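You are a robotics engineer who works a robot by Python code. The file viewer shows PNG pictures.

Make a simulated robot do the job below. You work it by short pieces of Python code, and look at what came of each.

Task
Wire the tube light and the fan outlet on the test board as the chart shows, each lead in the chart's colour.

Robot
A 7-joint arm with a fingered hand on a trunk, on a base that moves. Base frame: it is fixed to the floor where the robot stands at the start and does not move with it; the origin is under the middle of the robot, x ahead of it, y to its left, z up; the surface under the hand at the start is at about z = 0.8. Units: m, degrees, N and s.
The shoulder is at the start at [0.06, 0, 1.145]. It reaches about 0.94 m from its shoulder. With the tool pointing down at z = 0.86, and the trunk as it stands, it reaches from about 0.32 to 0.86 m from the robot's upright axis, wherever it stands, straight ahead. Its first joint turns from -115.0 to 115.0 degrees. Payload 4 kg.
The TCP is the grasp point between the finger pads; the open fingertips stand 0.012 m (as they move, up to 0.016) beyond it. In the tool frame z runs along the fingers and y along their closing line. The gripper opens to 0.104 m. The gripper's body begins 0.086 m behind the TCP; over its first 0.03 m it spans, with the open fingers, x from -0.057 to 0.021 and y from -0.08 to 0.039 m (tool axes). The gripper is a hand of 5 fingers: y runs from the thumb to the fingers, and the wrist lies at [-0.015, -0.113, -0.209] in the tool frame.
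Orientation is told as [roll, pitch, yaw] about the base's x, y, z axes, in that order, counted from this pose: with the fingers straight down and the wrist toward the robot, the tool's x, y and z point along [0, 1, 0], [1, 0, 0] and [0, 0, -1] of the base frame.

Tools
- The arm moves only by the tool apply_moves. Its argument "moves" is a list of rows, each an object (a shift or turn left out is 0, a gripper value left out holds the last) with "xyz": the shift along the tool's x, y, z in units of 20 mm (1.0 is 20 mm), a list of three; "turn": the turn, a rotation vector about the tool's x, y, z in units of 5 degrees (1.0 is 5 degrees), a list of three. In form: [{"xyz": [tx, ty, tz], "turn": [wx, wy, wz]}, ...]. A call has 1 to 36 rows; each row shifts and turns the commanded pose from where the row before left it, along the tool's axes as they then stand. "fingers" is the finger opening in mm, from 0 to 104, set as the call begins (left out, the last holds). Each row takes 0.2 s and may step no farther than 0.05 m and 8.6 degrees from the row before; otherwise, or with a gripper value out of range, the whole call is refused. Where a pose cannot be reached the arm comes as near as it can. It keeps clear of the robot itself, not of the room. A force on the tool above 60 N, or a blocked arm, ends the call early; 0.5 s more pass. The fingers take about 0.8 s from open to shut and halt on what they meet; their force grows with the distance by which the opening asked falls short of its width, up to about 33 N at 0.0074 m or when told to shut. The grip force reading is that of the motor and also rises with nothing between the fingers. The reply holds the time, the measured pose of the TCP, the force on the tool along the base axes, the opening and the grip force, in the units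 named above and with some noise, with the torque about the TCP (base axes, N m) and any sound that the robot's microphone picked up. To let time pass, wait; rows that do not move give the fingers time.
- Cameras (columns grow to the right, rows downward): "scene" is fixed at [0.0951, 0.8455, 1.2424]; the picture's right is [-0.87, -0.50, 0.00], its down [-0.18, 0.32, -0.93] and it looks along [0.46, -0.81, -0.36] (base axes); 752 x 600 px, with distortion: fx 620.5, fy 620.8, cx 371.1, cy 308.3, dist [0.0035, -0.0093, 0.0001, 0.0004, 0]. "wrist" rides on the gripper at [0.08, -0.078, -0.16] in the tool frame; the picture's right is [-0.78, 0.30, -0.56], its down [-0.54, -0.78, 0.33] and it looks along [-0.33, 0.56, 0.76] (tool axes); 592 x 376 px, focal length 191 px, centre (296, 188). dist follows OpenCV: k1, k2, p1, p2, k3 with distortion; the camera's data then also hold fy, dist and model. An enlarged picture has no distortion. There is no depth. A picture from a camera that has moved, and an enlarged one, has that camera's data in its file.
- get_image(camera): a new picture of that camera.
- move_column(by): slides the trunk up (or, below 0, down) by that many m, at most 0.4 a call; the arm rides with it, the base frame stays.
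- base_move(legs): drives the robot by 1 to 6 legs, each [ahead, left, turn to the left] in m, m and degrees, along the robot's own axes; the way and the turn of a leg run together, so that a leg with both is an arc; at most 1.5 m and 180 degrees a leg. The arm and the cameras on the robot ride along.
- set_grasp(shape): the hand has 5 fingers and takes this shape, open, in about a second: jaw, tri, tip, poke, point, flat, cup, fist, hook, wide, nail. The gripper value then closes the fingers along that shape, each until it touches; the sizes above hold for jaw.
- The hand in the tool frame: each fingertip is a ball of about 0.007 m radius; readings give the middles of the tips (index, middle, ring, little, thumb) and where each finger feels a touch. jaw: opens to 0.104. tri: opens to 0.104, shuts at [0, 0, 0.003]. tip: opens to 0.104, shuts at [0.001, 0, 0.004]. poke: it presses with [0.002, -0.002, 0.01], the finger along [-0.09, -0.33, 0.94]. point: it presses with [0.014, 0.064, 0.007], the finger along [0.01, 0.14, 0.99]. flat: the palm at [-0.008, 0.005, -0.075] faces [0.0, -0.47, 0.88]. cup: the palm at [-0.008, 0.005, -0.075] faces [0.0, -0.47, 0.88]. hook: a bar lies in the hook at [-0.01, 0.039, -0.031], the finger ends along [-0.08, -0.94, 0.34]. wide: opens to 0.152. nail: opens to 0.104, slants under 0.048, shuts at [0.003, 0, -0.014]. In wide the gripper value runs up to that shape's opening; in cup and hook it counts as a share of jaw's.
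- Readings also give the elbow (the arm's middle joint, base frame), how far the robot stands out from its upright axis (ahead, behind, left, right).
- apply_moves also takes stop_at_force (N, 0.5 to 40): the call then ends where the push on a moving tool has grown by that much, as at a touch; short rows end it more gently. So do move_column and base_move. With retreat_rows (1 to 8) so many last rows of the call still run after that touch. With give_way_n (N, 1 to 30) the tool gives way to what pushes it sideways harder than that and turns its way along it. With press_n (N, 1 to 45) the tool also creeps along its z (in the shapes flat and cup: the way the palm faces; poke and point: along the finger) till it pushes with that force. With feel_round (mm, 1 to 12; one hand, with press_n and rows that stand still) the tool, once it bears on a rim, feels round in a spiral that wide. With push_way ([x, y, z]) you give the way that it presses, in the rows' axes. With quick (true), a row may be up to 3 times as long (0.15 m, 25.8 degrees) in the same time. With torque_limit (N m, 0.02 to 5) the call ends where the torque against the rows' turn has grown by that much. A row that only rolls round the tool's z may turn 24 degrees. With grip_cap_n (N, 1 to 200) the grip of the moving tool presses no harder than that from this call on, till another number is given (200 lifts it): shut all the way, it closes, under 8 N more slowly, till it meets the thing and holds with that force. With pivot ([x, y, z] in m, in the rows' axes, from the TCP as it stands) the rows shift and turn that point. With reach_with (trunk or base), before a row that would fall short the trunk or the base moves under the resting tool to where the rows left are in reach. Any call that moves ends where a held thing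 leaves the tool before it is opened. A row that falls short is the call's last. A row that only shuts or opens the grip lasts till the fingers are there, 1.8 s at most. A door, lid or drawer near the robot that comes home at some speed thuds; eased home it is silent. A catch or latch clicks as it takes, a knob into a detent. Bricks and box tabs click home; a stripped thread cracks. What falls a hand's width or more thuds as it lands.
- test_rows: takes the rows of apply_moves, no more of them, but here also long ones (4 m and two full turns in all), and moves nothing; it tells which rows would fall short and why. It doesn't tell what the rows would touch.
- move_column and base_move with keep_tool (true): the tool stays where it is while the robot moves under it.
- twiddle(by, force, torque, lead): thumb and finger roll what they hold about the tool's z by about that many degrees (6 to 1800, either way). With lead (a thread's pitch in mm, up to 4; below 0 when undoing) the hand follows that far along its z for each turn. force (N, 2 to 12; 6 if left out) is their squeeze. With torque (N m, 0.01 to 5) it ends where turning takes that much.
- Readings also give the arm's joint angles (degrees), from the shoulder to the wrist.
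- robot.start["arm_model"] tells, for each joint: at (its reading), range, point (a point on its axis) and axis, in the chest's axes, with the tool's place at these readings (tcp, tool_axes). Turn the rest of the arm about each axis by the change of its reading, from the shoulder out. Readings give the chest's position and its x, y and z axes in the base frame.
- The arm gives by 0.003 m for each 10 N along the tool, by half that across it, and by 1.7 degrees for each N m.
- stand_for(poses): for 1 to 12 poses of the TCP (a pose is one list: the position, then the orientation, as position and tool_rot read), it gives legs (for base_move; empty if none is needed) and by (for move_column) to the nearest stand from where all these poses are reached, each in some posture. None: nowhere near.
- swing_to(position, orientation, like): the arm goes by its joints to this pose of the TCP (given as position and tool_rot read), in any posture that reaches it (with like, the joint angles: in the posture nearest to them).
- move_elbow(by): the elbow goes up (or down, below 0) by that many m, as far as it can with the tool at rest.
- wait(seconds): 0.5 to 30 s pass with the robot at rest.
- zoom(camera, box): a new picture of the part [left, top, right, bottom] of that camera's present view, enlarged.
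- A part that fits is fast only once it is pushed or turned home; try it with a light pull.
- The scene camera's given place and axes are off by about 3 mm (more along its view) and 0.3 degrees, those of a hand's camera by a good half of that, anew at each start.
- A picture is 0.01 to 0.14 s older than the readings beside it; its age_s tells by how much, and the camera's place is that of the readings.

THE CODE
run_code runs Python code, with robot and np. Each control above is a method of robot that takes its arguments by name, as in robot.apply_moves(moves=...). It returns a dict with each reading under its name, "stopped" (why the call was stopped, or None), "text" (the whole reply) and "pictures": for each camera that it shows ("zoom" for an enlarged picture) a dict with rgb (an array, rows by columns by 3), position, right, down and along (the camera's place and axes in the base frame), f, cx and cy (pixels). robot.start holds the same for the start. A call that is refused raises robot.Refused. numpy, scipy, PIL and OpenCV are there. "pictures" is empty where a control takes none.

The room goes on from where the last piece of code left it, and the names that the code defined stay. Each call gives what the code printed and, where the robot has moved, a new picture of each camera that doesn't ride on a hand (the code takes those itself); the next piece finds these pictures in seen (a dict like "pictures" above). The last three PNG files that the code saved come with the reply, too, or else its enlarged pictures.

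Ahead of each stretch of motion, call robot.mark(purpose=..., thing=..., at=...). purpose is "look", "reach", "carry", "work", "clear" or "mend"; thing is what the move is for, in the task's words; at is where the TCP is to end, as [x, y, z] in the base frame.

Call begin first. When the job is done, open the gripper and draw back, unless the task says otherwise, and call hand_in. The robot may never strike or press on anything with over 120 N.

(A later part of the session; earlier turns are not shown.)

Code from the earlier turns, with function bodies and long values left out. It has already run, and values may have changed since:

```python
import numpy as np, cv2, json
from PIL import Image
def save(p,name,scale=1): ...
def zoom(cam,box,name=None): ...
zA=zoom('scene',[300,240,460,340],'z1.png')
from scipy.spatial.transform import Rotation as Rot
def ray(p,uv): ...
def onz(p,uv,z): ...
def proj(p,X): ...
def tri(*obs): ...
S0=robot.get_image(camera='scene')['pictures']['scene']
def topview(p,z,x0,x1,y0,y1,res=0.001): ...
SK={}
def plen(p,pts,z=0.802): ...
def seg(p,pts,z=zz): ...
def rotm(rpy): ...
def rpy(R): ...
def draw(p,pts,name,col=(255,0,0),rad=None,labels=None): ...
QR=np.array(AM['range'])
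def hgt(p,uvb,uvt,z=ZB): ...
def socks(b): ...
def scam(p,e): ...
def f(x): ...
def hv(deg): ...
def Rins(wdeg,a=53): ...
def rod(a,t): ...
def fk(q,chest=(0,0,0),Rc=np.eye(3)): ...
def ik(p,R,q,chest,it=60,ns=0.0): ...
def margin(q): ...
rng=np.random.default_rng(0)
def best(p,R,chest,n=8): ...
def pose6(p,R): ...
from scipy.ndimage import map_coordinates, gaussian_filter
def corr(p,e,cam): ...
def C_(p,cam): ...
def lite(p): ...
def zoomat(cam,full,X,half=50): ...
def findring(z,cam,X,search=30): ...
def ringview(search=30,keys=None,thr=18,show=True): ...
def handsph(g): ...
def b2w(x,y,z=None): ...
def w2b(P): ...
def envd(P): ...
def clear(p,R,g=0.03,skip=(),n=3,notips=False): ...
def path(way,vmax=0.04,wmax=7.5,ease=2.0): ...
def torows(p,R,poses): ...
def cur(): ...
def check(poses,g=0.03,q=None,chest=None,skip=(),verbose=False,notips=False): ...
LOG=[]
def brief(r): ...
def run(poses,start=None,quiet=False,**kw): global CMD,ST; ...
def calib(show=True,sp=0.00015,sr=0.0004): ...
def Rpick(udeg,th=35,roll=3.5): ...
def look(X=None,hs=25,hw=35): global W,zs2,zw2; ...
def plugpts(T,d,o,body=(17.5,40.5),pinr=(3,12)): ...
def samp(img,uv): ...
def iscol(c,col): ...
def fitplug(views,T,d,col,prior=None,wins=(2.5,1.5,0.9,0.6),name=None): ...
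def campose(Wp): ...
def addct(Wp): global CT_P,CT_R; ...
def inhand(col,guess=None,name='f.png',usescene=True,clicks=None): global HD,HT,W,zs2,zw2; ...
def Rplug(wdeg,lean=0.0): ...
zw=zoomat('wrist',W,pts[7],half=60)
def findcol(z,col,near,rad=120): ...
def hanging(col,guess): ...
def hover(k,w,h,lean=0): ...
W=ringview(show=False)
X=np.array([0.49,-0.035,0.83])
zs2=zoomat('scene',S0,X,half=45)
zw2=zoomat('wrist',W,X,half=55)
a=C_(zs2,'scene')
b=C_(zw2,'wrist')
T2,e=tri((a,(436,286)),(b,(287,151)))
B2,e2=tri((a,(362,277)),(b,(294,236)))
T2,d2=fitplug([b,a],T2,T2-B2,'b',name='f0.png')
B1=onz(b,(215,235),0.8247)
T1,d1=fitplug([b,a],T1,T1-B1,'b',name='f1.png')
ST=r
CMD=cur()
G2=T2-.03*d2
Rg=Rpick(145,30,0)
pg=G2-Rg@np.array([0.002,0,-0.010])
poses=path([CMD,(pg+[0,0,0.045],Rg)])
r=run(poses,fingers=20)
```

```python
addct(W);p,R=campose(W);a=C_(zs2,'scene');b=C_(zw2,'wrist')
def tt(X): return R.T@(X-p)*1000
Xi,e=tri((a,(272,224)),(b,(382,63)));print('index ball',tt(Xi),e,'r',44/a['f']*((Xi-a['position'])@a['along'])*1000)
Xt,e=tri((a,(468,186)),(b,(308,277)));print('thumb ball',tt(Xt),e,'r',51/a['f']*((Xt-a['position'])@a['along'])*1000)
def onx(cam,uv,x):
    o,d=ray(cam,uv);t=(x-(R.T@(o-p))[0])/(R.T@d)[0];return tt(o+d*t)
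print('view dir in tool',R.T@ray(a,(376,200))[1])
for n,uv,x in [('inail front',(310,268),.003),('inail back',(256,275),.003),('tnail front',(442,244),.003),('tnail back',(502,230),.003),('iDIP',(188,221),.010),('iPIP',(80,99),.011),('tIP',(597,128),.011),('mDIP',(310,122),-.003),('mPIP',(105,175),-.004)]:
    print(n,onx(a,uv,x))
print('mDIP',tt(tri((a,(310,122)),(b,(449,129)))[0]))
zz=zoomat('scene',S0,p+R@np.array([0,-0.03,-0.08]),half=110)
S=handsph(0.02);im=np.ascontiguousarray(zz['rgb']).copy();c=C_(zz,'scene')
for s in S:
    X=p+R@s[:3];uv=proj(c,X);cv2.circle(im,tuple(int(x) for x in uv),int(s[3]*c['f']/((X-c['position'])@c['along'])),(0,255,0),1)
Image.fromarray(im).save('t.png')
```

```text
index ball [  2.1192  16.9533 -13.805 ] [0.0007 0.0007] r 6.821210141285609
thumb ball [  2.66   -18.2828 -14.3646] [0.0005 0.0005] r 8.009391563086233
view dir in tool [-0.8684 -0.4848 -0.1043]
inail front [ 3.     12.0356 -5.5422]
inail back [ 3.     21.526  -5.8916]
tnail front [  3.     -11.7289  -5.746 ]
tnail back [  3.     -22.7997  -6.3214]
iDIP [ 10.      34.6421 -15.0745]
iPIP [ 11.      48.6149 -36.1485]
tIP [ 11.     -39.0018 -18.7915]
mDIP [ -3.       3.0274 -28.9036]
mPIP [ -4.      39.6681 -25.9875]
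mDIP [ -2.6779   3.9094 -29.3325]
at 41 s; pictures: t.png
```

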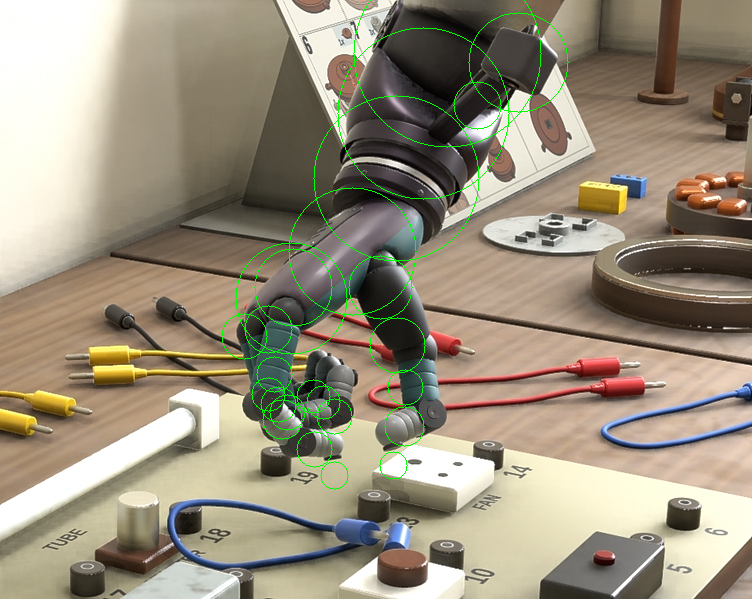

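```python
def handsph(g):
    h=g/2
    L=[(0.003,h+.007,-.0135,.0085),(0.003,h+.0245,-.015,.009),(0.004,h*.8+.040,-.036,.010),(0.006,h*.4+.042,-.055,.009),(0.008,.040,-.075,.012),
       (0.0025,-h-.008,-.014,.009),(0.003,-h-.029,-.019,.010),(0.004,-h*.7-.030,-.038,.009),(0.006,-h*.3-.032,-.06,.014),(0.008,-.03,-.085,.016),
       (-.0096,.004,-.030,.009),(-.011,.030,-.033,.009),(-.025,0,-.038,.009),(-.027,.026,-.04,.009),(-.038,-.002,-.045,.009),(-.043,.022,-.049,.009),(-.045,.025,-.08,.012),
       (-.015,.01,-.09,.028),(-.038,-.005,-.1,.02),(-.015,-.03,-.11,.033),(-.015,-.062,-.142,.040),(-.015,-.09,-.178,.045),(-.015,-.113,-.209,.048),
       (0.084,-.085,-.169,.023),(0.05,-.08,-.16,.012)]
    return np.array(L)
PINCH=np.array([0.0028,-0.0005,-0.014])
Rg=Rpick(145.2,33,9);dt=Rg.T@d2;n=np.cross(dt,[0,1,0]);n/=np.linalg.norm(n);print(dt,n)
pg=G2-Rg@(PINCH+0.0035*n);print(pg,clear(pg,Rg,0.016,n=5))
poses=path([CMD,(pg+[0,0,0.008],Rg)],vmax=0.02)
r=run(poses,fingers=17)
r=run([(pg+[0,0,0.004],Rg),(pg+[0,0,0.001],Rg),(pg,Rg)],stop_at_force=3)
print(r['fingertips']);look(G2,hs=35,hw=45)
```

```text
[ 0.958  -0.0447  0.2834] [-0.2837  0.      0.9589]
[ 0.4939 -0.0438  0.8192] [(1.3, 'board', 'idip'), (17.5, 's13', 'rdip'), (19.3, 'table', 'idip'), (22.1, 's10', 'ttip'), (22.9, 's18', 'lpip')]
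t 42.2 pos [0.4936, -0.0442, 0.8276] rot [33.1, 8.8, 55.2] F [-0.3, 0.3, 0.2] gap 0.0167 grip 0.1 q [19.8, 64.7, -2.0, 79.4, 41.9, 65.4, -90.8] stopped None
{"joints allow a turn about the tool's z of": [200.0, -70.0]}
  off mm [-0.3211 -0.3982  0.4433] deg [ 0.22 -0.03 -0.02]
t 43.3 pos [0.4936, -0.0438, 0.8202] rot [33.1, 8.8, 55.1] F [0.3, 0.9, 0.5] gap 0.0167 grip 0.0 q [19.9, 65.7, -1.8, 79.0, 41.9, 64.8, -91.2] stopped None
{"joints allow a turn about the tool's z of": [200.0, -70.0]}
  off mm [-0.3211  0.0018  1.0433] deg [ 0.22 -0.03 -0.12]
[[0.0034, 0.0152, -0.0134], [-0.009, -0.0036, -0.0468], [-0.0246, -0.0069, -0.0551], [-0.0379, -0.0077, -0.0622], [0.0032, -0.0169, -0.0142]]
at 43 s; pictures: scene, z1.png, z2.png
```

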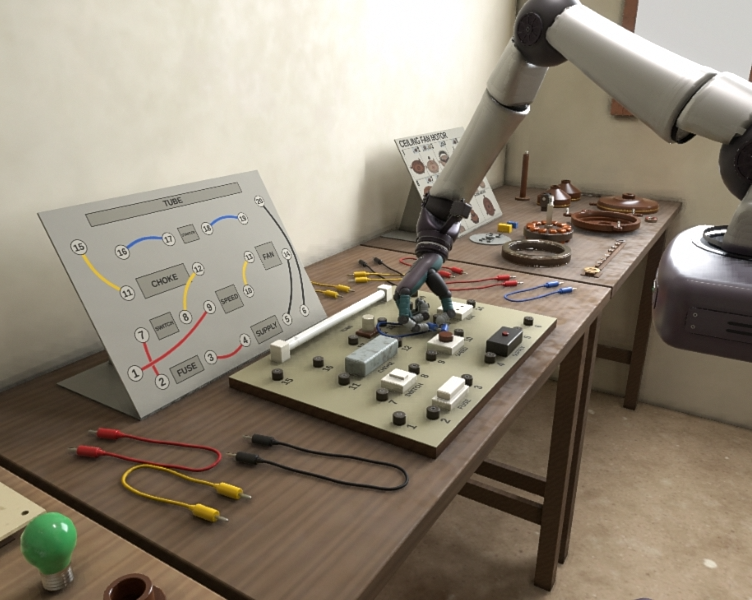

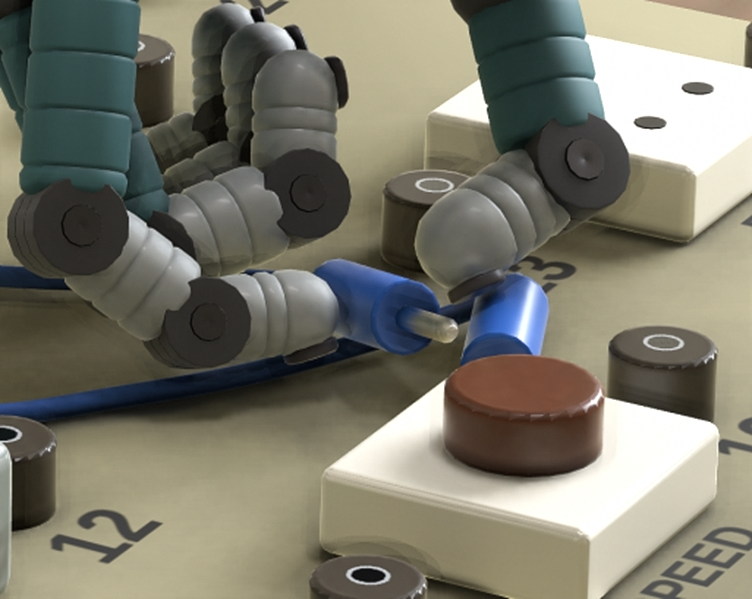

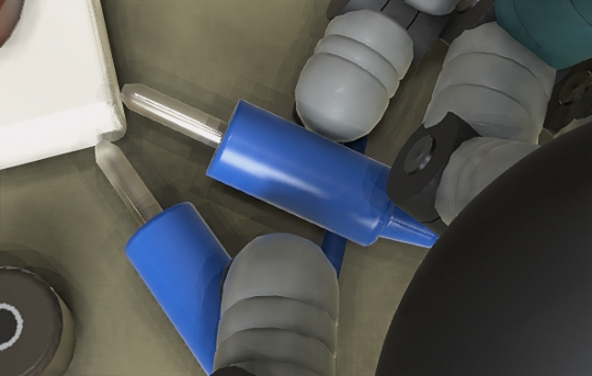

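```python
pg2=pg+[0,0,-0.0018]+Rg[:,1]*0.0008
r=run([(pg2,Rg)]*5,fingers=0,grip_cap_n=6);print(r['fingertips'])
look(G2,hs=35,hw=45);save(zs2,'a1.png')
r=run([(pg2+[0,0,z],Rg) for z in(0.004,0.012,0.022,0.030,0.034)]);print(r['fingertips'])
T,d=inhand('b',guess=(T2+[0,0,0.032],d2))
look(G2+[0,0,0.03],hs=35,hw=45)
```

```text
t 44.9 pos [0.4942, -0.0449, 0.8179] rot [33.1, 8.8, 55.2] F [-0.5, 0.0, 0.0] gap 0.0059 grip 6.2 q [19.9, 66.1, -1.8, 78.7, 41.9, 64.7, -91.1] stopped None
{'mean force': [0.34, 0.08, 0.72], 'touch': [[0.0033, 0.0043, -0.012], None, None, None, [0.0016, -0.0072, -0.0134]], "joints allow a turn about the tool's z of": [200.0, -70.0]}
  off mm [-0.172  -1.747   0.6684] deg [ 0.22 -0.03 -0.02]
[[0.0042, 0.0085, -0.0147], [-0.0087, -0.003, -0.0543], [-0.0244, -0.0068, -0.0636], [-0.0365, -0.0068, -0.0679], [0.0029, -0.0131, -0.0146]]
t 46.4 pos [0.4932, -0.0434, 0.8514] rot [33.1, 8.8, 55.2] F [0.6, -0.6, 0.0] gap 0.0055 grip 5.8 q [19.9, 61.5, -1.7, 81.0, 41.1, 66.4, -89.4] stopped None
{'touch': [[0.0018, 0.0037, -0.0122], None, None, None, [0.002, -0.0067, -0.0128]], "joints allow a turn about the tool's z of": [200.0, -70.0]}
  off mm [-1.172  -0.247   0.1684] deg [ 0.22 -0.03 -0.02]
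[[0.0037, 0.009, -0.0129], [-0.0077, -0.0027, -0.0591], [-0.0246, -0.0053, -0.0649], [-0.037, -0.0052, -0.0698], [0.0029, -0.0131, -0.0146]]
tip in tool mm [29.8203 -4.3155 -1.5534] axis [ 0.9396 -0.0597  0.3371] a 70.3 side -3.4 at30 [  1.6326  -2.5238 -11.6652]
at 46 s; pictures: scene, f.png, z1.png, z2.png
```

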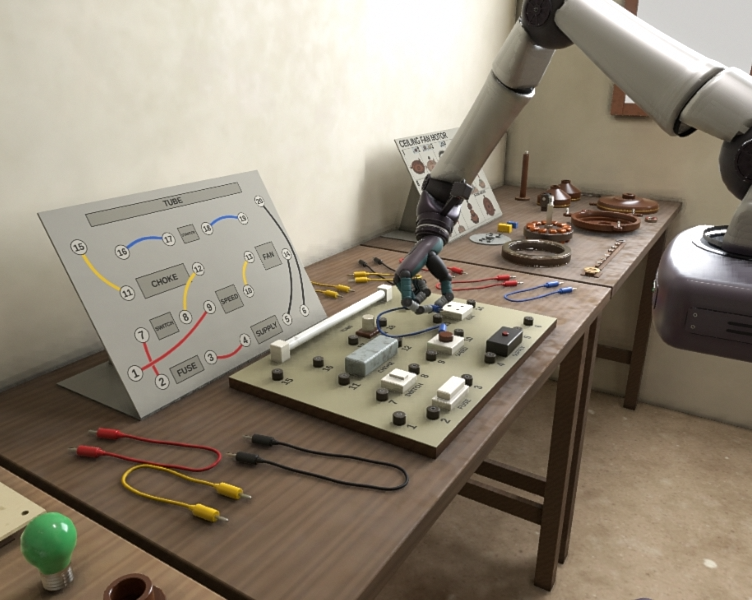

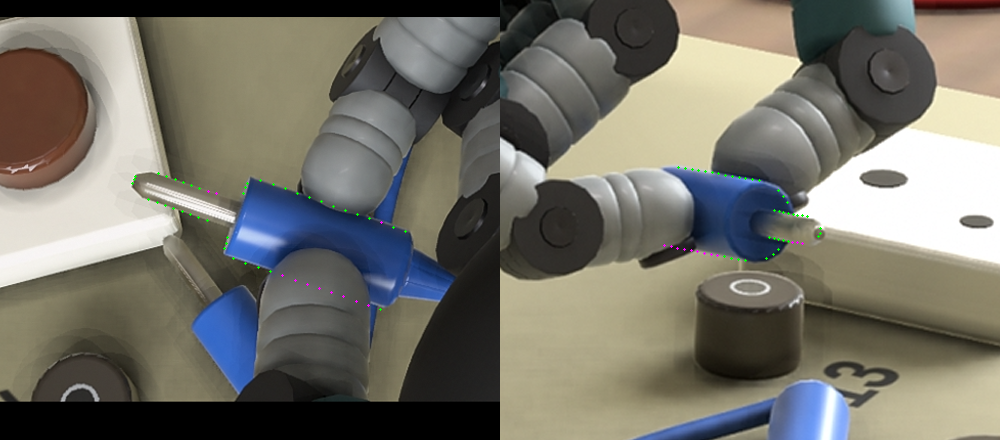

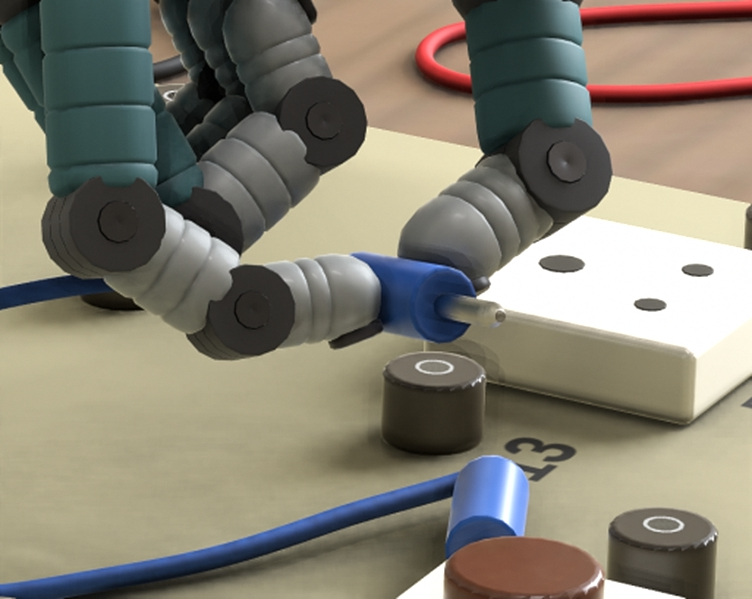

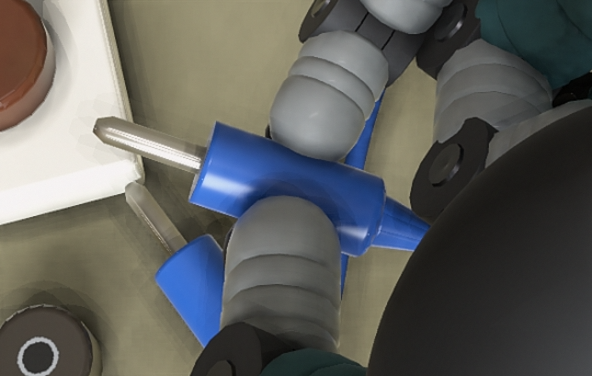

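```python
def check(poses,g=0.012,q=None,chest=None,skip=(),verbose=False,notips=False,ns=0.02,show=True):
    q=np.array(ST['joint angles'] if q is None else q);chest=np.array(ST['chest position'] if chest is None else chest);worst=(1e9,);me=0;mm=999;arm=9
    for i,(p,R) in enumerate(poses):
        q,e=ik(p,R,q,chest,ns=ns);me=max(me,e);mm=min(mm,margin(q))
        c=clear(p,R,g,skip,1,notips)[0]
        pts=fk(q,chest)[2];A=np.linspace(pts[3],pts[5],6);da=min(d.min() for d in envd(A).values())-0.055;arm=min(arm,da)
        if c[0]<worst[0]: worst=c+(i,)
        if verbose: print(i,p,np.round(q),round(e,4),c)
    if show: print('rows',len(poses),'ik err %.4f margin %.0f'%(me,mm),'q end',np.round(q),'clear',worst,'arm %.3f'%arm)
    return q
GP=np.array([0.0012,-0.002,-0.0115])   # where the plug's axis passes the pinch, in the tool
def inspose(k,w,a=57,depth=0.016):
    R=Rins(w,a);return SK[k]+[0,0,0.030-depth]-R@GP,R
for w in (10,0,-10,-20,-30,-45,-60):
    pe,Re=inspose(17,w)
    top=np.array([0.488,-0.04,0.8185+0.242+0.015])-0.06*hv(w);Rt=rod(hv(w+90),np.radians(12))@Re
    poses=path([CMD,(top-Rt@GP,Rt),(pe,Re)])
    print(w,clear(pe,Re,0.012,skip=('s17',)));check(poses,skip=('s17',));print('   ',robot.test_rows(moves=torows(*CMD,poses))['text'].split('\n')[0])
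```

```text
10 [(-7.8, 'starter', 'tip'), (9.8, 's10', 'cam'), (10.6, 'starterb', 'tip')]
rows 22 ik err 0.0062 margin 0 q end [  60.   94.   62.  102.   -6.    5. -166.] clear (-7.8, 'starter', 'tip', 21) arm 0.082
    every row is in reach
0 [(-7.3, 'starter', 'tip'), (4.6, 'supply', 'cam'), (10.6, 'starterb', 'tip')]
rows 21 ik err 0.0392 margin 0 q end [  60.   95.   62.  107.   -6.   -9. -163.] clear (-7.3, 'starter', 'tip', 20) arm 0.072
    every row is in reach
-10 [(-5.0, 'starter', 'tip'), (4.0, 'supply', 'cam'), (10.6, 'starterb', 'tip')]
rows 21 ik err 0.1879 margin 0 q end [ -53.  101.  -65.  111.  164.   86. -172.] clear (-5.0, 'starter', 'tip', 20) arm 0.069
    every row is in reach
-20 [(0.5, 'starter', 'tip'), (10.9, 'starterb', 'tip'), (15.9, 'choke', 'tmcp')]
rows 20 ik err 0.1835 margin 0 q end [ -58.   97.  -62.  114.  164.   74. -172.] clear (0.5, 'starter', 'tip', 19) arm 0.069
    every row is in reach
-30 [(6.4, 'starter', 'tip'), (12.6, 'starterb', 'tip'), (12.9, 'choke', 'tmcp')]
rows 20 ik err 0.2151 margin 0 q end [ -62.   96.  -61.  114.  164.   62. -172.] clear (6.4, 'starter', 'tip', 19) arm 0.077
    every row is in reach
-45 [(1.2, 'fuse', 'cam'), (9.4, 'choke', 'tprox'), (15.1, 'starter', 'tip')]
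rows 20 ik err 0.5348 margin 0 q end [ 112.  -18.  122.  139.  162.   76. -172.] clear (1.2, 'fuse', 'cam', 19) arm 0.169
    every row is in reach
-60 [(4.9, 'switch', 'cam'), (8.6, 'choke', 'tprox'), (16.2, 'tube', 'ipip')]
rows 20 ik err 0.0001 margin 16 q end [ -33.   64.  -13.  106. -134.   48.  111.] clear (4.9, 'switch', 'cam', 19) arm 0.071
    every row is in reach
at 46 s; pictures: scene
```

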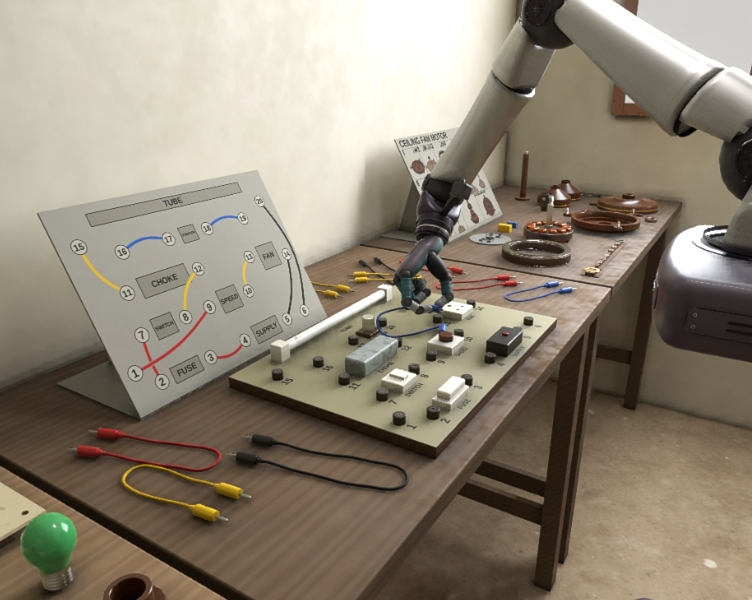

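```python
QRW=QR.copy()
def ikfix(p,R,q,chest,j,val,it=80):
    """IK with joint j held at val, limits of 5 and 7 ignored"""
    q=np.array(q,float);q[j]=val;fr=[i for i in range(7) if i!=j]
    for _ in range(it):
        P_,R_,pts,axs=fk(q,chest);e=np.r_[p-P_,0.3*Rot.from_matrix(R@R_.T).as_rotvec()]
        if np.linalg.norm(e)<2e-4: break
        J=np.vstack([np.cross(axs,P_-pts).T,0.3*axs.T])[:,fr];dq=np.degrees(J.T@np.linalg.solve(J@J.T+1e-4*np.eye(6),e));m=abs(dq).max()
        q[fr]+=dq*min(1,15/m);q[3]=np.clip(q[3],3,152)
    if q[5]<0: q[5]=-q[5];q[4]+=180;q[6]+=180
    q[[4,6]]=(q[[4,6]]+180)%360-180
    return q,np.linalg.norm(e)
def flip(q): q=q.copy();q[5]=-q[5];q[[4,6]]=(q[[4,6]]+360)%360-180;return q
def posture(p,R,chest,j3=(-30,0,30)):
    s=''
    for v in j3:
        w=p+R@np.array([-0.015,-0.113,-0.209])-chest;b=-np.degrees(np.arctan2(w[1],w[0]-.06))
        q,e=ikfix(p,R,[b+v,60,v,80,40,60,-90],chest,2,v)
        s+=' | '+('%-32s'%str(np.round(q).astype(int).tolist()).replace(' ','') if e<1e-3 else '%-32s'%'none')
    return s
for ch in[(0,0,1.145),(0.1,0,1.25)]:
  ch=np.array(ch);print(ch)
  for k,w in[(17,-30),(17,-60),(16,-30),(16,-70),(18,20),(19,0),(19,60),(12,-20),(13,0),(13,60),(15,-90),(1,-90),(4,-20),(6,60)]:
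    print('ins %2d %4d'%(k,w),posture(*inspose(k,w),ch))
  for xy,u in[((0.52,-0.04),180),((0.52,-0.04),90),((0.51,0.435),185),((0.5,0.33),90),((0.35,-0.415),243),((0.547,0.336),12)]:
    print('pick',xy,u,posture(np.r_[xy,0.81],Rpick(u,33,0),ch))
```

```text
[0.    0.    1.145]
ins 17  -30  | [-35,68,-30,113,177,60,142]      | [-7,61,0,113,175,58,112]         | [21,68,30,113,175,56,80]        
ins 17  -60  | [-48,69,-30,105,-133,37,126]     | [-22,63,0,105,-135,55,102]       | [4,69,30,105,-145,71,81]        
ins 16  -30  | [-49,69,-30,108,-170,49,141]     | [-22,62,0,108,-169,54,109]       | [5,69,30,108,-171,59,79]        
ins 16  -70  | [-57,72,-30,90,-83,34,87]        | [-35,67,0,90,-104,56,86]         | [-13,72,30,90,-122,76,76]       
ins 18   20  | [2,72,-30,90,104,86,139]         | [24,66,0,90,83,65,137]           | [46,72,30,90,55,45,147]         
ins 19    0  | [9,71,-30,95,114,82,140]         | [33,65,0,95,95,60,134]           | [56,71,30,95,72,38,137]         
ins 19   60  | [19,88,-30,42,71,112,142]        | [30,85,0,42,43,103,149]          | [41,88,30,42,16,97,159]         
ins 12  -20  | [-28,69,-30,123,163,79,138]      | [4,61,0,123,155,68,109]          | [35,69,30,123,154,55,79]        
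ins 13    0  | [7,68,-30,110,116,87,128]        | [35,62,0,110,100,62,120]         | [62,68,30,110,82,37,120]        
ins 13   60  | [14,78,-30,69,65,105,127]        | [31,74,0,69,41,91,138]           | [48,78,30,69,15,83,153]         
ins 15  -90  | [-54,83,-30,57,-41,58,54]        | [-40,79,0,57,-73,71,63]          | [-25,83,30,57,-101,85,64]       
ins  1  -90  | [-81,72,-30,89,-36,56,72]        | [-58,67,0,89,-65,73,87]          | [-36,72,30,89,-87,94,92]        
ins  4  -20  | [-36,87,-30,142,177,110,142]     | [16,72,0,142,147,92,91]          | [68,87,30,143,139,59,48]        
ins  6   60  | [26,73,-30,86,49,100,108]        | [47,68,0,86,28,87,125]           | [68,73,30,86,3,82,145]          
pick (0.52, -0.04) 180  | [1,83,-30,52,56,98,-114]         | [14,80,0,52,28,89,-104]          | [28,83,30,52,0,86,-91]          
pick (0.52, -0.04) 90  | [-1,67,-30,106,118,65,-104]      | [25,60,0,106,107,43,-116]        | [51,67,30,106,97,19,-125]       
pick (0.51, 0.435) 185  | [-33,99,-30,11,77,87,-66]        | [-30,98,0,11,47,85,-65]          | [-27,99,30,11,16,83,-62]        
pick (0.5, 0.33) 90  | [-58,67,-30,106,162,39,-92]      | [-32,61,0,106,175,34,-131]       | [-6,67,30,106,-168,36,-174]     
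pick (0.35, -0.415) 243  | [22,79,-30,64,-4,76,-178]        | [38,74,0,64,-33,81,-162]         | [54,79,30,64,-60,92,-151]       
pick (0.547, 0.336) 12  | [-69,76,-30,71,-25,48,166]       | [-51,72,0,71,-59,60,-177]        | [-33,76,30,71,-87,76,-172]      
[0.1  0.   1.25]
ins 17  -30  | [-51,93,-30,115,-163,75,153]     | [-10,82,0,115,178,81,111]        | [30,93,30,115,160,73,68]        
ins 17  -60  | [-63,90,-30,108,-125,42,145]     | [-29,80,0,108,-136,70,118]       | [6,90,30,108,-157,90,88]        
ins 16  -30  | [-65,90,-30,110,-152,60,152]     | [-29,80,0,110,-164,74,115]       | [6,90,30,110,178,79,77]         
ins 16  -70  | [-71,87,-30,94,-79,35,106]       | [-44,80,0,94,-105,62,104]        | [-17,87,30,94,-128,87,91]       
ins 18   20  | [2,87,-30,96,111,93,120]         | [30,79,0,96,86,64,116]           | [58,87,30,96,50,37,130]         
ins 19    0  | [12,87,-30,99,120,92,123]        | [41,79,0,99,96,64,114]           | [70,87,30,99,65,34,120]         
ins 19   60  | [20,93,-30,57,67,103,123]        | [35,89,0,57,37,90,133]           | [51,93,30,57,6,84,149]          
ins 12  -20  | [-49,102,-30,122,-167,96,155]    | [6,86,0,122,155,90,98]           | [60,102,30,122,137,56,50]       
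ins 13    0  | [10,90,-30,110,122,100,112]      | [46,80,0,110,97,65,100]          | [82,90,30,110,64,28,108]        
ins 13   60  | [16,88,-30,78,65,97,110]         | [37,83,0,78,37,80,124]           | [59,88,30,78,3,72,146]          
ins 15  -90  | [-65,91,-30,65,-38,55,69]        | [-47,86,0,65,-73,70,81]          | [-29,91,30,65,-103,88,82]       
ins  1  -90  | [-95,87,-30,87,-19,55,77]        | [-70,81,0,87,-57,71,100]         | [-46,87,30,87,-86,95,108]       
ins  4  -20  | none                             | [51,105,0,131,121,89,59]         | none                            
ins  6   60  | [33,87,-30,87,49,90,95]          | [57,81,0,87,19,75,116]           | [82,87,30,87,-15,75,142]        
pick (0.52, -0.04) 180  | [-1,89,-30,68,60,85,-130]        | [17,84,0,68,28,71,-116]          | [36,89,30,69,-8,68,-95]         
pick (0.52, -0.04) 90  | [0,87,-30,110,132,80,-121]       | [34,78,0,110,116,51,-142]        | [67,87,30,110,113,19,-167]      
pick (0.51, 0.435) 185  | [-46,97,-30,43,87,76,-87]        | [-35,93,0,43,55,65,-83]          | [-23,96,30,43,18,57,-72]        
pick (0.5, 0.33) 90  | [-75,87,-30,108,-176,51,-89]     | [-42,78,0,108,-174,54,-132]      | [-9,87,30,108,-175,57,-173]     
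pick (0.35, -0.415) 243  | [26,88,-30,72,-3,57,-176]        | [45,83,0,72,-42,65,-155]         | [65,88,30,72,-73,82,-144]       
pick (0.547, 0.336) 12  | [-81,88,-30,74,-18,43,178]       | [-60,82,0,74,-60,57,-161]        | [-40,88,30,74,-91,77,-155]
at 46 s; pictures: none, as the robot has not moved
```

```python
def sol(p,R,chest=None,j3=0,flipped=True):
    chest=np.array(ST['chest position'] if chest is None else chest)
    w=p+R@np.array([-0.015,-0.113,-0.209])-chest;b=-np.degrees(np.arctan2(w[1],w[0]-.06))
    q,e=ikfix(p,R,[b+j3,60,j3,80,40,60,-90],chest,2,j3)
    if e>1e-3: print('no solution',e)
    return flip(q) if flipped else q
print('starter top',tri((C_(zA,'scene'),(320,425)),(C_(zw,'wrist'),(422,175))),b2w(135,-30))
for w in(-30,-35,-40): print(w,clear(*inspose(17,w),0.018,skip=('s17',)))
w=-35;pe,Re=inspose(17,w)
top=np.array([0.490,-0.04,0.8185+0.242+0.018])-0.06*hv(w);Rt=rod(hv(w+90),np.radians(12))@Re;pt=top-Rt@GP
qa=np.array(ST['joint angles']);qb=sol(pt,Rt,j3=0);print(qa,qb,sol(pe,Re))
for s in np.linspace(0,1,9):
    p_,R_,_,_=fk(qa+(qb-qa)*s,ST['chest position']);print(p_+R_@GP,R_@HD,clear(p_,R_,0.012,n=1))
```

```text
starter top (array([0.5891, 0.0138, 0.8484]), array([0.0006, 0.0006])) [0.5898 0.0138 0.8178]
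-30 [(6.1, 'starter', 'tip'), (12.7, 'starterb', 'tip'), (13.0, 'choke', 'tmcp')]
-35 [(9.2, 'starter', 'tip'), (10.0, 's3', 'cam'), (12.1, 'fuse', 'cam')]
-40 [(1.7, 'fuse', 'cam'), (11.1, 'choke', 'tprox'), (12.3, 'starter', 'tip')]
[ 19.9  61.5  -1.7  81.   41.1  66.4 -89.4] [  5.6037  -2.8559   0.     142.0527 -47.4024 -19.5107 -23.4174] [-10.0007  61.3678   0.     112.8326   3.2987 -58.3636 -69.1645]
[ 0.4969 -0.0487  0.8629] [-0.8111  0.5341  0.2384] [(35.0, 'board', 'idip')]
[ 0.48   -0.0721  0.8761] [-0.8107  0.5774  0.0965] [(41.7, 'board', 'idip')]
[ 0.4699 -0.0963  0.8964] [-0.8119  0.5771 -0.0883] [(49.3, 's13', 'idip')]
[ 0.4671 -0.1155  0.9231] [-0.7973  0.5289 -0.2907] [(71.7, 's13', 'idip')]
[ 0.4697 -0.1244  0.9551] [-0.7528  0.4447 -0.4853] [(103.8, 's13', 'idip')]
[ 0.4738 -0.1187  0.9898] [-0.6742  0.3474 -0.6518] [(140.3, 's13', 'idip')]
[ 0.4744 -0.0962  1.0244] [-0.5709  0.263  -0.7777] [(179.0, 's13', 'idip')]
[ 0.4652 -0.0573  1.0551] [-0.4647  0.2107 -0.86  ] [(206.3, 'knob', 'idip')]
[ 0.441  -0.0056  1.0786] [-0.3833  0.1954 -0.9027] [(227.3, 'supply', 'ttip')]
at 46 s; pictures: none, as the robot has not moved
```

```python
def swing(p,R,like):
    global ST,CMD
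    r=robot.swing_to(position=[float(v) for v in p],orientation=[float(v) for v in rpy(R)],like=[float(v) for v in like]);ST=r;LOG.append(r);CMD=(np.array(p),R);brief(r);return r
robot.mark(purpose='carry',thing='first plug of the blue lead, to socket 17',at=[float(v) for v in pe])
r=swing(pt,Rt,qb)
T,d=inhand('b')
z1=zoom('scene',[330,120,580,380],'z1.png')
print(hanging('b',np.array([0.49,-0.04,0.868])))
```

```text
Traceback (most recent call last):
  File "code40", line 6, in <module>
    r=swing(pt,Rt,qb)
  File "code40", line 4, in swing
    r=robot.swing_to(position=[float(v) for v in p],orientation=[float(v) for v in rpy(R)],like=[float(v) for v in like]);ST=r;LOG.append(r);CMD=(np.array(p),R);brief(r);return r
Refused: it found no way there; nothing moved
at 46 s; pictures: scene
```

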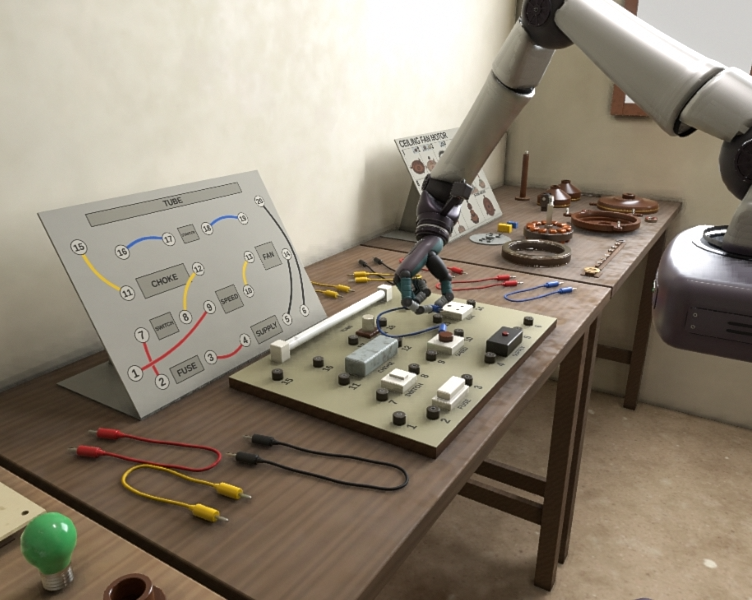

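```python
def jpath(qa,qb,pa,Ra,pb,Rb,n=8,chest=None):
    """poses along the joint-space line, bent slightly to meet the exact end poses"""
    chest=ST['chest position'] if chest is None else chest
    F=[fk(qa+(qb-qa)*s,chest)[:2] for s in np.linspace(0,1,n+1)]
    e0=(pa-F[0][0],Rot.from_matrix(Ra@F[0][1].T).as_rotvec());e1=(pb-F[-1][0],Rot.from_matrix(Rb@F[-1][1].T).as_rotvec())
    return [(f[0]+e0[0]*(1-s)+e1[0]*s,Rot.from_rotvec(e0[1]*(1-s)+e1[1]*s).as_matrix()@f[1]) for f,s in zip(F,np.linspace(0,1,n+1))]
def test(poses,start=None):
    t=robot.test_rows(moves=torows(*(start or CMD),poses))['text'].split('fingertips at')[0];print(t.strip());return t.startswith('every row')
Rt=rod(hv(w+90),np.radians(18))@Re;pt=top+[0.005,0,0]-Rt@GP
qb=sol(pt,Rt,j3=0);print(qb)
way=jpath(qa,qb,*CMD,pt,Rt);poses=path(way,vmax=0.03,wmax=7);check(poses,ns=0)
if test(poses):
    r=run(poses)
    T,d=inhand('b')
    z1=zoom('scene',[330,120,580,380],'z1.png')
    print(hanging('b',np.array([0.49,-0.04,0.868])))
```

```text
[  7.4795  -1.8882   0.     138.0757 -73.0288 -18.2837   4.1933]
rows 19 ik err 0.0002 margin 12 q end [100.  18. 100. 138.   3.  -4. -80.] clear (33.7, 'board', 'idip', 0) arm 0.158
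every row is in reach
t 51.1 pos [0.4528, -0.0092, 1.0708] rot [-39.0, 0.3, 55.1] F [0.4, -0.1, -0.3] gap 0.0054 grip 5.9 q [99.3, 18.7, 98.6, 138.0, 2.3, -4.1, -79.7] stopped None
{'touch': [[0.0029, 0.0034, -0.011], None, None, None, [0.0024, -0.0064, -0.0121]], "joints allow a turn about the tool's z of": [360.0, -210.0]}
  off mm [-0.8903 -0.5669  0.482 ] deg [-0.25  0.17  0.1 ]
tip in tool mm [30.4922 -4.2598 -3.5356] axis [ 0.9537 -0.0578  0.2952] a 72.8 side -3.3 at30 [  1.8816  -2.5272 -12.3915]
code30:6: RuntimeWarning: Mean of empty slice.
  k=dt>0.8*dt.max();return np.array([xx[k].mean(),yy[k].mean()])
numpy/_core/_methods.py:144: RuntimeWarning: invalid value encountered in scalar divide
  ret = ret.dtype.type(ret / rcount)
(array([nan, nan, nan]), array([nan, nan]))
at 53 s; pictures: scene, f.png, z1.png
```

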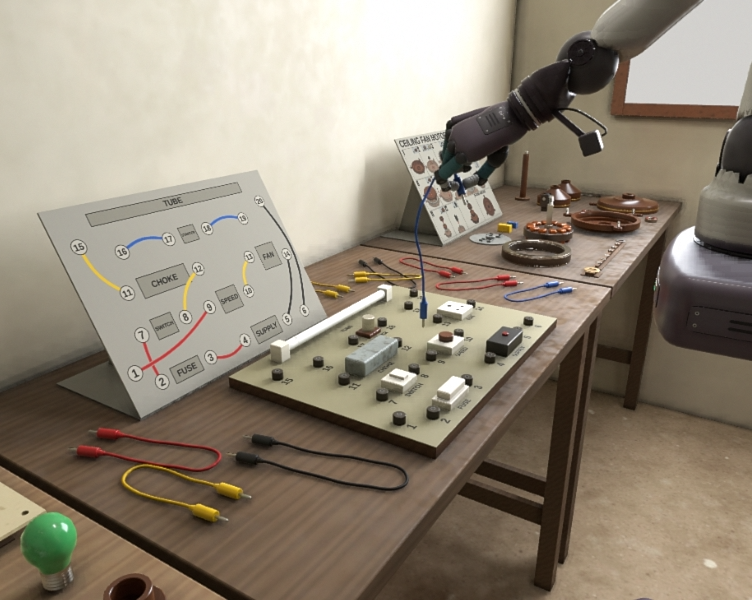

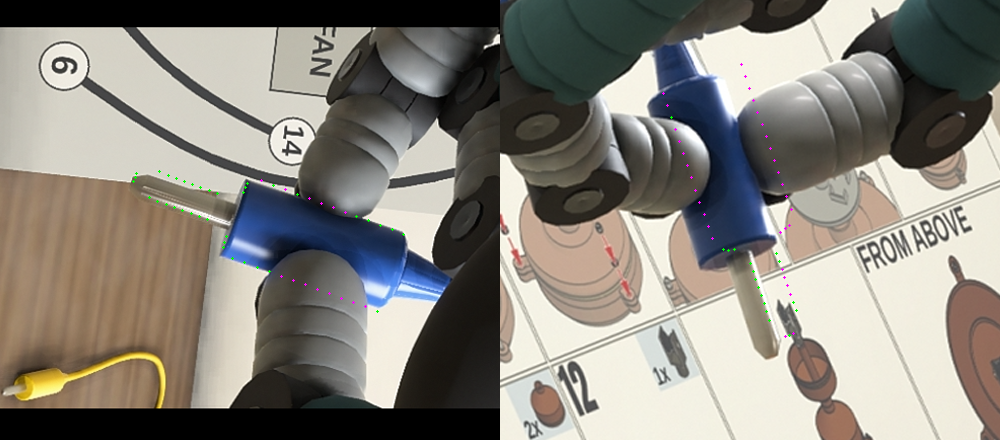

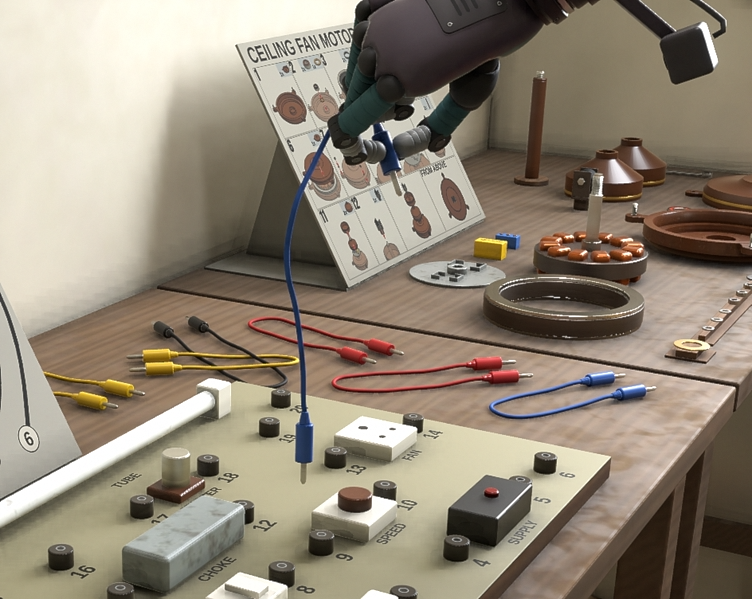

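```python
def plugscore(views,imgs,T,d,col,sp=1.0):
    s=0
    for v,img in zip(views,imgs):
        P_,N,K=plugpts(T,d,v['position']);uv=proj(v,P_);nn=proj(v,P_+1e-4*N)-uv;nn/=np.linalg.norm(nn,axis=1)[:,None]
        ppm=v['f']/((T-v['position'])@v['along'])/1000;h=sp*ppm*0.5
        a=samp(img,uv-h*nn);b=samp(img,uv+h*nn);gm=np.minimum(np.linalg.norm(a-b,axis=-1),60)/60
        body=(K==1)|(K==2);gm=np.where(body,gm*(iscol(a,col)&~iscol(b,col)),gm*0.6*~iscol(a,col) if col!='k' else gm*0.6)
        s+=gm.sum()
    return s
def coarse(views,T,d,col,cands,sp=2.0):
    imgs=[gaussian_filter(v['rgb'].astype(float),(1.5,1.5,0)) for v in views]
    sc=[plugscore(views,imgs,a,b,col,sp) for a,b in cands];o=np.argsort(sc)[::-1];return [cands[i] for i in o[:5]]
def bestfit(views,starts,col,prior,name):
    imgs=[gaussian_filter(v['rgb'].astype(float),(0.8,0.8,0)) for v in views];out=[]
    for T,d in starts:
        T,d=fitplug(views,T,d,col,prior=prior);out.append((plugscore(views,imgs,T,d,col,0.6),T,d))
    s,T,d=max(out,key=lambda t:t[0]);T,d=fitplug(views,T,d,col,prior=prior,wins=(0.7,0.5),name=name);print('scores',[round(o[0],1) for o in out]);return T,d
def inhand(col,name='f.png',usescene=True,wide=1.0,a0=None):
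    global W,zs2,zw2,HT,HD
    W=robot.get_image(camera='wrist')['pictures']['wrist'];addct(W);p,R=campose(W)
    if a0 is not None: HD=np.array([np.sin(np.radians(a0)),-0.04,np.cos(np.radians(a0))]);HD/=np.linalg.norm(HD);HT=GP+0.03*HD
    T,d=p+R@HT,R@HD
    zw2=zoomat('wrist',W,T-0.018*d,half=48);views=[C_(zw2,'wrist')]
    if usescene: zs2=zoomat('scene',S0,T-0.018*d,half=50);views.append(C_(zs2,'scene'))
    G=HT-0.03*HD;cands=[(T,d)]
    for i in range(int(500*wide)):
        dd=Rot.from_rotvec(rng.normal(0,1,3)*[0.04,0.12,0.04]*wide).apply(HD);g=G+rng.normal(0,1,3)*[0.0012,0.0006,0.0012]*wide
        cands.append((p+R@(g+0.03*dd),R@dd))
    sg=(0.003,0.002,0.003) if usescene else (0.002,0.0004,0.002)
    pr=lambda T2,d2:np.r_[(R.T@(T2-0.03*d2-p)-G)/sg,(R.T@d2-HD)/([0.3,0.1,0.3] if usescene else [0.3,0.02,0.3])]
    T,d=bestfit(views,coarse(views,T,d,col,cands),col,pr,name);HT,HD=R.T@(T-p),R.T@d
    print('tip in tool mm',HT*1000,'a %.1f side %.1f'%(np.degrees(np.arctan2(HD[0],HD[2])),np.degrees(np.arcsin(HD[1]))),'at30',(HT-0.03*HD)*1000)
    return T,d
T,d=inhand('b')
print(hanging('b',np.array([0.505,-0.03,0.868])))
save(W,'w.png',2)
```

```text
scores [np.float64(29.0), np.float64(32.2), np.float64(32.4), np.float64(33.0), np.float64(32.3)]
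tip in tool mm [28.6872 -3.3574  0.1392] a 72.4 side -4.9 at30 [ 0.1972 -0.8046 -8.9053]
(array([nan, nan, nan]), array([nan, nan]))
at 54 s; pictures: f.png, w.png
```

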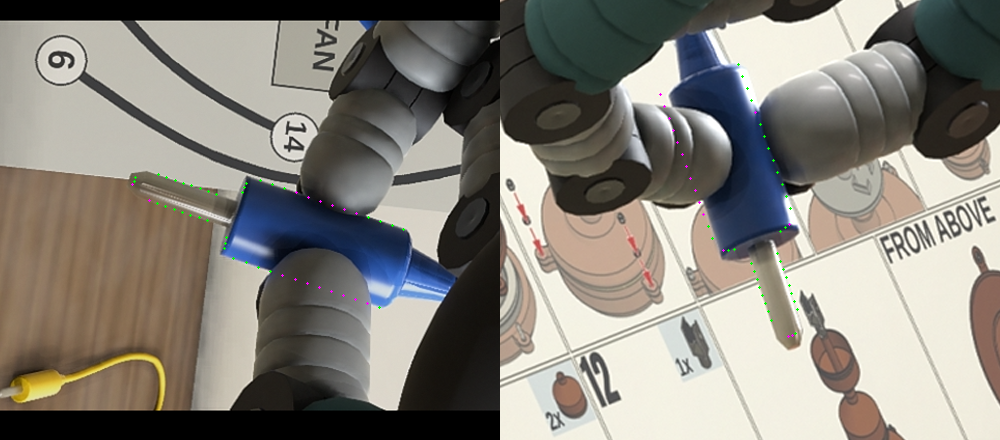

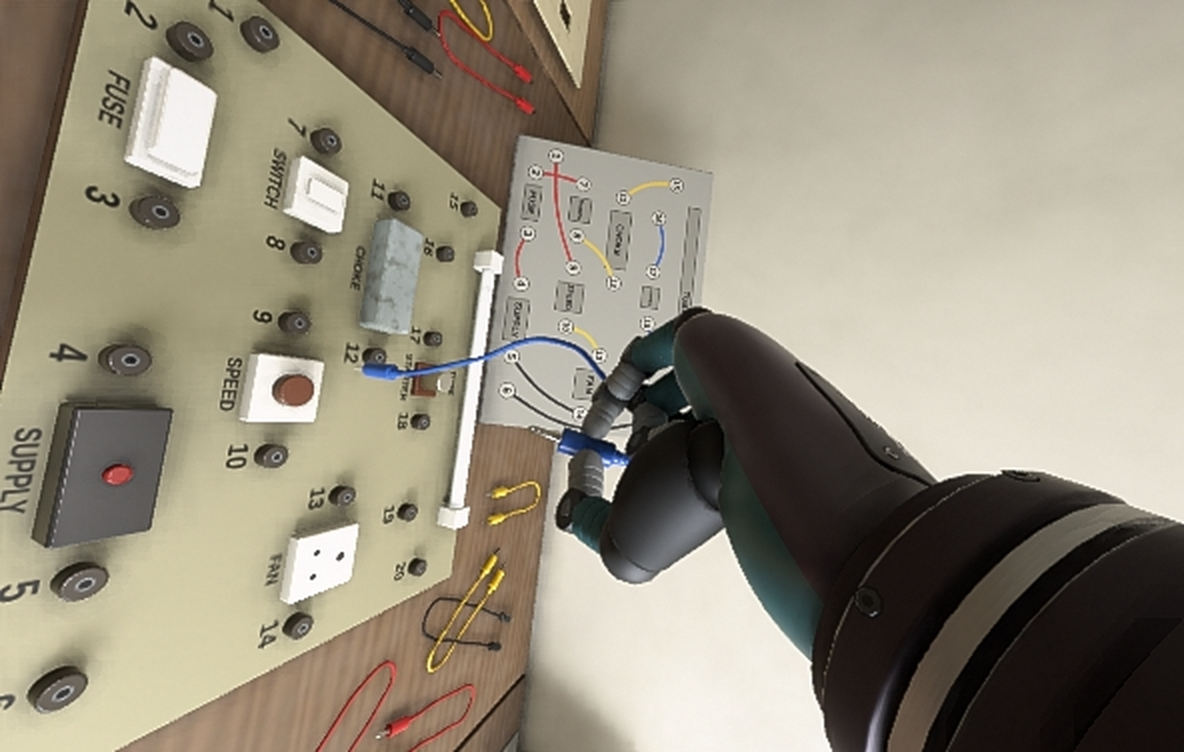

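```python
Hc,e=tri((C_(z1,'scene'),(304,443)),(C_(W,'wrist'),(377/2,371/2)));print(Hc,e)
Hc,e=hanging('b',Hc);print(Hc,e)
off=Hc-[0,0,0.029]-CMD[0];print(off)
def holdpose(k,w,a,h):
    R=Rins(w,a);R=rod(R[:,0]*0+hv(w),0)@R
    # take out the sideways slant of the plug
    d=R@HD;s=d@hv(w+90);R=rod(hv(w),-np.arcsin(s))@R
    return SK[k]+[0,0,h]-R@HT,R
ph,Rh=holdpose(17,-35,59,0.008);print(Rh@HD,clear(ph-[0,0,0.024],Rh,0.012,skip=('s17',)))
td=np.array([0.492,-0.04,0.8178])-off;Rc=CMD[1]
way=[CMD,(td+[-0.002,0,0.008],Rc),(td+[0.022,0,-0.022],Rc),(td+[0.07,0.01,-0.075],Rc),(np.array([0.565,0.02,0.925]),Rins(-35,52)),(ph,Rh)]
poses=path(way,vmax=0.02,ease=2.5);q=check(poses,ns=0,verbose=True);test(poses)
```

```text
[0.4852 0.0196 0.8799] [0.0008 0.0008]
[0.4854 0.0196 0.8855] [0.0007 0.0007]
[ 0.0317  0.0282 -0.2138]
[-0.1903  0.1304 -0.973 ] [(0.0, 's3', 'cam'), (5.1, 'starter', 'tip'), (5.6, 'board', 'cam')]
0 [ 0.4537 -0.0145  1.0692] [ 98.  19.  97. 138.   2.  -4. -80.] 0.0001 (227.4, 'supply', 'ttip')
1 [ 0.4539 -0.0279  1.0661] [ 97.  21.  94. 138.   0.  -4. -81.] 0.0 (224.4, 'supply', 'ttip')
2 [ 0.4546 -0.0466  1.0597] [ 97.  25.  90. 137.  -2.  -4. -84.] 0.0 (218.4, 'supply', 'tip')
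3 [ 0.4563 -0.0633  1.0494] [ 95.  28.  85. 137.  -5.  -4. -86.] 0.0 (208.6, 'supply', 'tip')
4 [ 0.4622 -0.0682  1.0323] [ 88.  30.  77. 136.  -6.  -7. -87.] 0.0 (193.0, 'supply', 'tip')
5 [ 0.4752 -0.0682  1.0175] [ 81.  32.  70. 134.  -6. -10. -88.] 0.0 (181.9, 'knob', 'idip')
6 [ 0.4883 -0.068   1.0026] [ 74.  35.  64. 133.  -6. -12. -90.] 0.0 (169.1, 'knob', 'idip')
7 [ 0.5013 -0.0665  0.9878] [ 68.  37.  58. 131.  -5. -15. -91.] 0.0 (157.2, 'knob', 'itip')
8 [ 0.5144 -0.0638  0.9733] [ 63.  40.  54. 129.  -5. -17. -92.] 0.0 (142.0, 'starter', 'idip')
9 [ 0.5277 -0.0594  0.9593] [ 59.  42.  51. 126.  -4. -18. -93.] 0.0 (123.5, 'starter', 'idip')
10 [ 0.5389 -0.0479  0.9487] [ 53.  45.  47. 126.  -3. -25. -95.] 0.0 (107.2, 'starter', 'idip')
11 [ 0.5458 -0.0304  0.9429] [ 47.  46.  45. 126.  -0. -31. -96.] 0.0 (97.4, 'starter', 'idip')
12 [ 0.5516 -0.0121  0.9382] [ 42.  47.  43. 126.   2. -36. -98.] 0.0 (91.0, 'starter', 'idip')
13 [0.5577 0.0059 0.9327] [  37.   49.   42.  126.    5.  -42. -100.] 0.0 (85.2, 'starter', 'idip')
14 [0.566  0.0213 0.9238] [  32.   53.   40.  125.    6.  -48. -102.] 0.0 (75.9, 'starter', 'itip')
15 [0.5759 0.0323 0.9107] [  30.   57.   39.  123.    4.  -53. -102.] 0.0 (63.0, 'starter', 'ttip')
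16 [0.5854 0.0408 0.8957] [  28.   62.   38.  120.    2.  -57. -103.] 0.0 (46.7, 'starter', 'ttip')
17 [0.5948 0.0472 0.8795] [  26.   66.   37.  117.   -1.  -60. -103.] 0.0 (31.8, 'starter', 'ttip')
18 [0.6014 0.0504 0.8678] [  25.   69.   36.  115.   -3.  -62. -103.] 0.0 (18.9, 'starter', 'tip')
19 [0.6043 0.0514 0.8626] [  25.   70.   36.  114.   -3.  -63. -102.] 0.0001 (13.6, 'starter', 'tip')
rows 20 ik err 0.0001 margin 14 q end [  25.   70.   36.  114.   -3.  -63. -102.] clear (13.6, 'starter', 'tip', 19) arm 0.086
every row is in reach
at 54 s; pictures: scene, 311_zoom.png, 312_zoom.png
```

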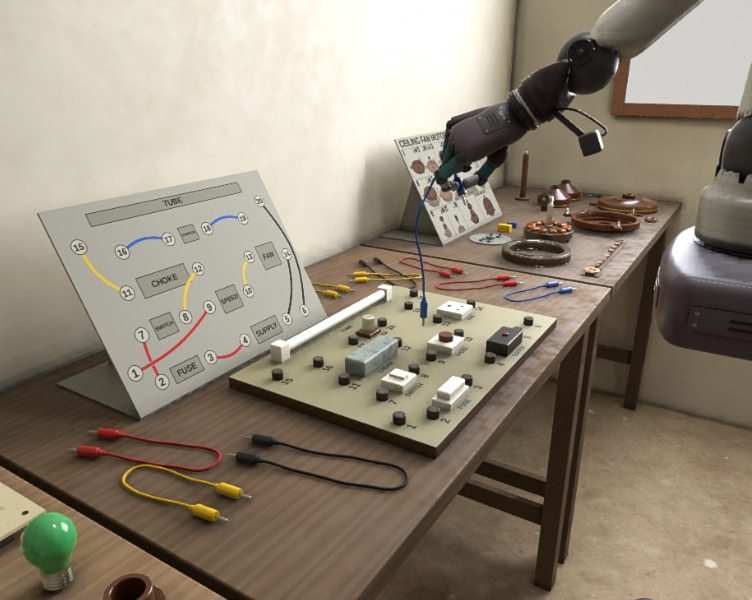

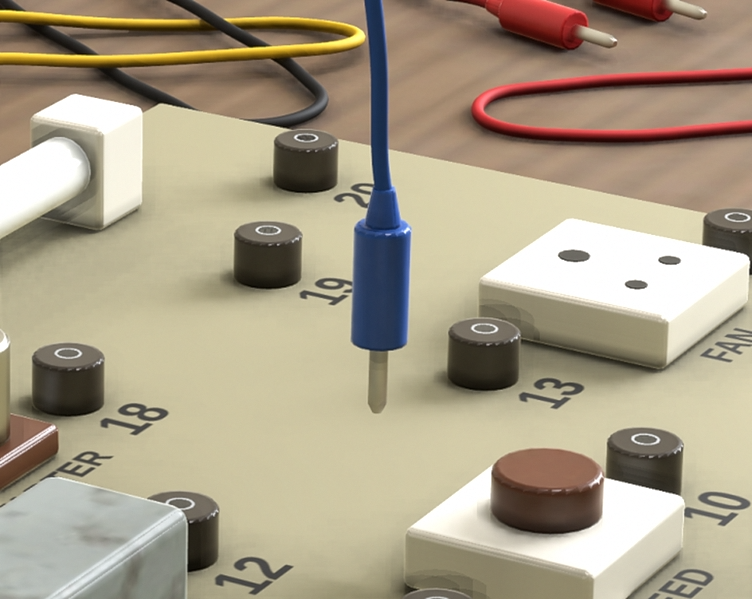

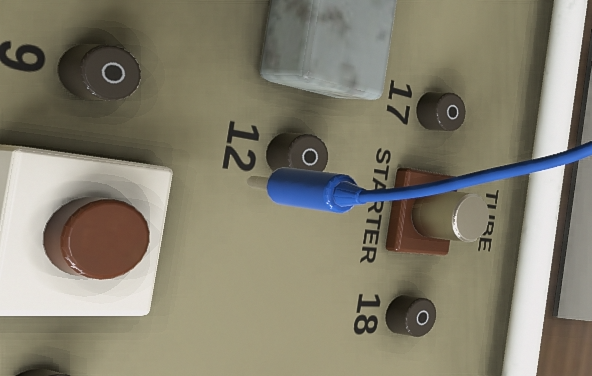

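```python
Wc=C_(W,'wrist');zc=zoomat('scene',S0,np.array(W['position']),half=45);c=C_(zc,'scene')
im=np.ascontiguousarray(zc['rgb']).copy()
Cw=np.stack([W['right'],W['down'],W['along']],1)
def drawbox(im,c,O,Cw,lo,hi,col):
    import itertools
    V=np.array(list(itertools.product(*zip(lo,hi))));uv=proj(c,O+V@Cw.T)
    for i in range(8):
        for j in range(i):
            if (V[i]!=V[j]).sum()==1: cv2.line(im,tuple(int(x) for x in uv[i]),tuple(int(x) for x in uv[j]),col,1,cv2.LINE_AA)
drawbox(im,c,np.array(Wc['position']),Cw,(-.0125,-.0125,-.028),(.0125,.0125,-.002),(0,255,0))
Image.fromarray(im).save('t.png')
```

```text
at 54 s; pictures: t.png
```

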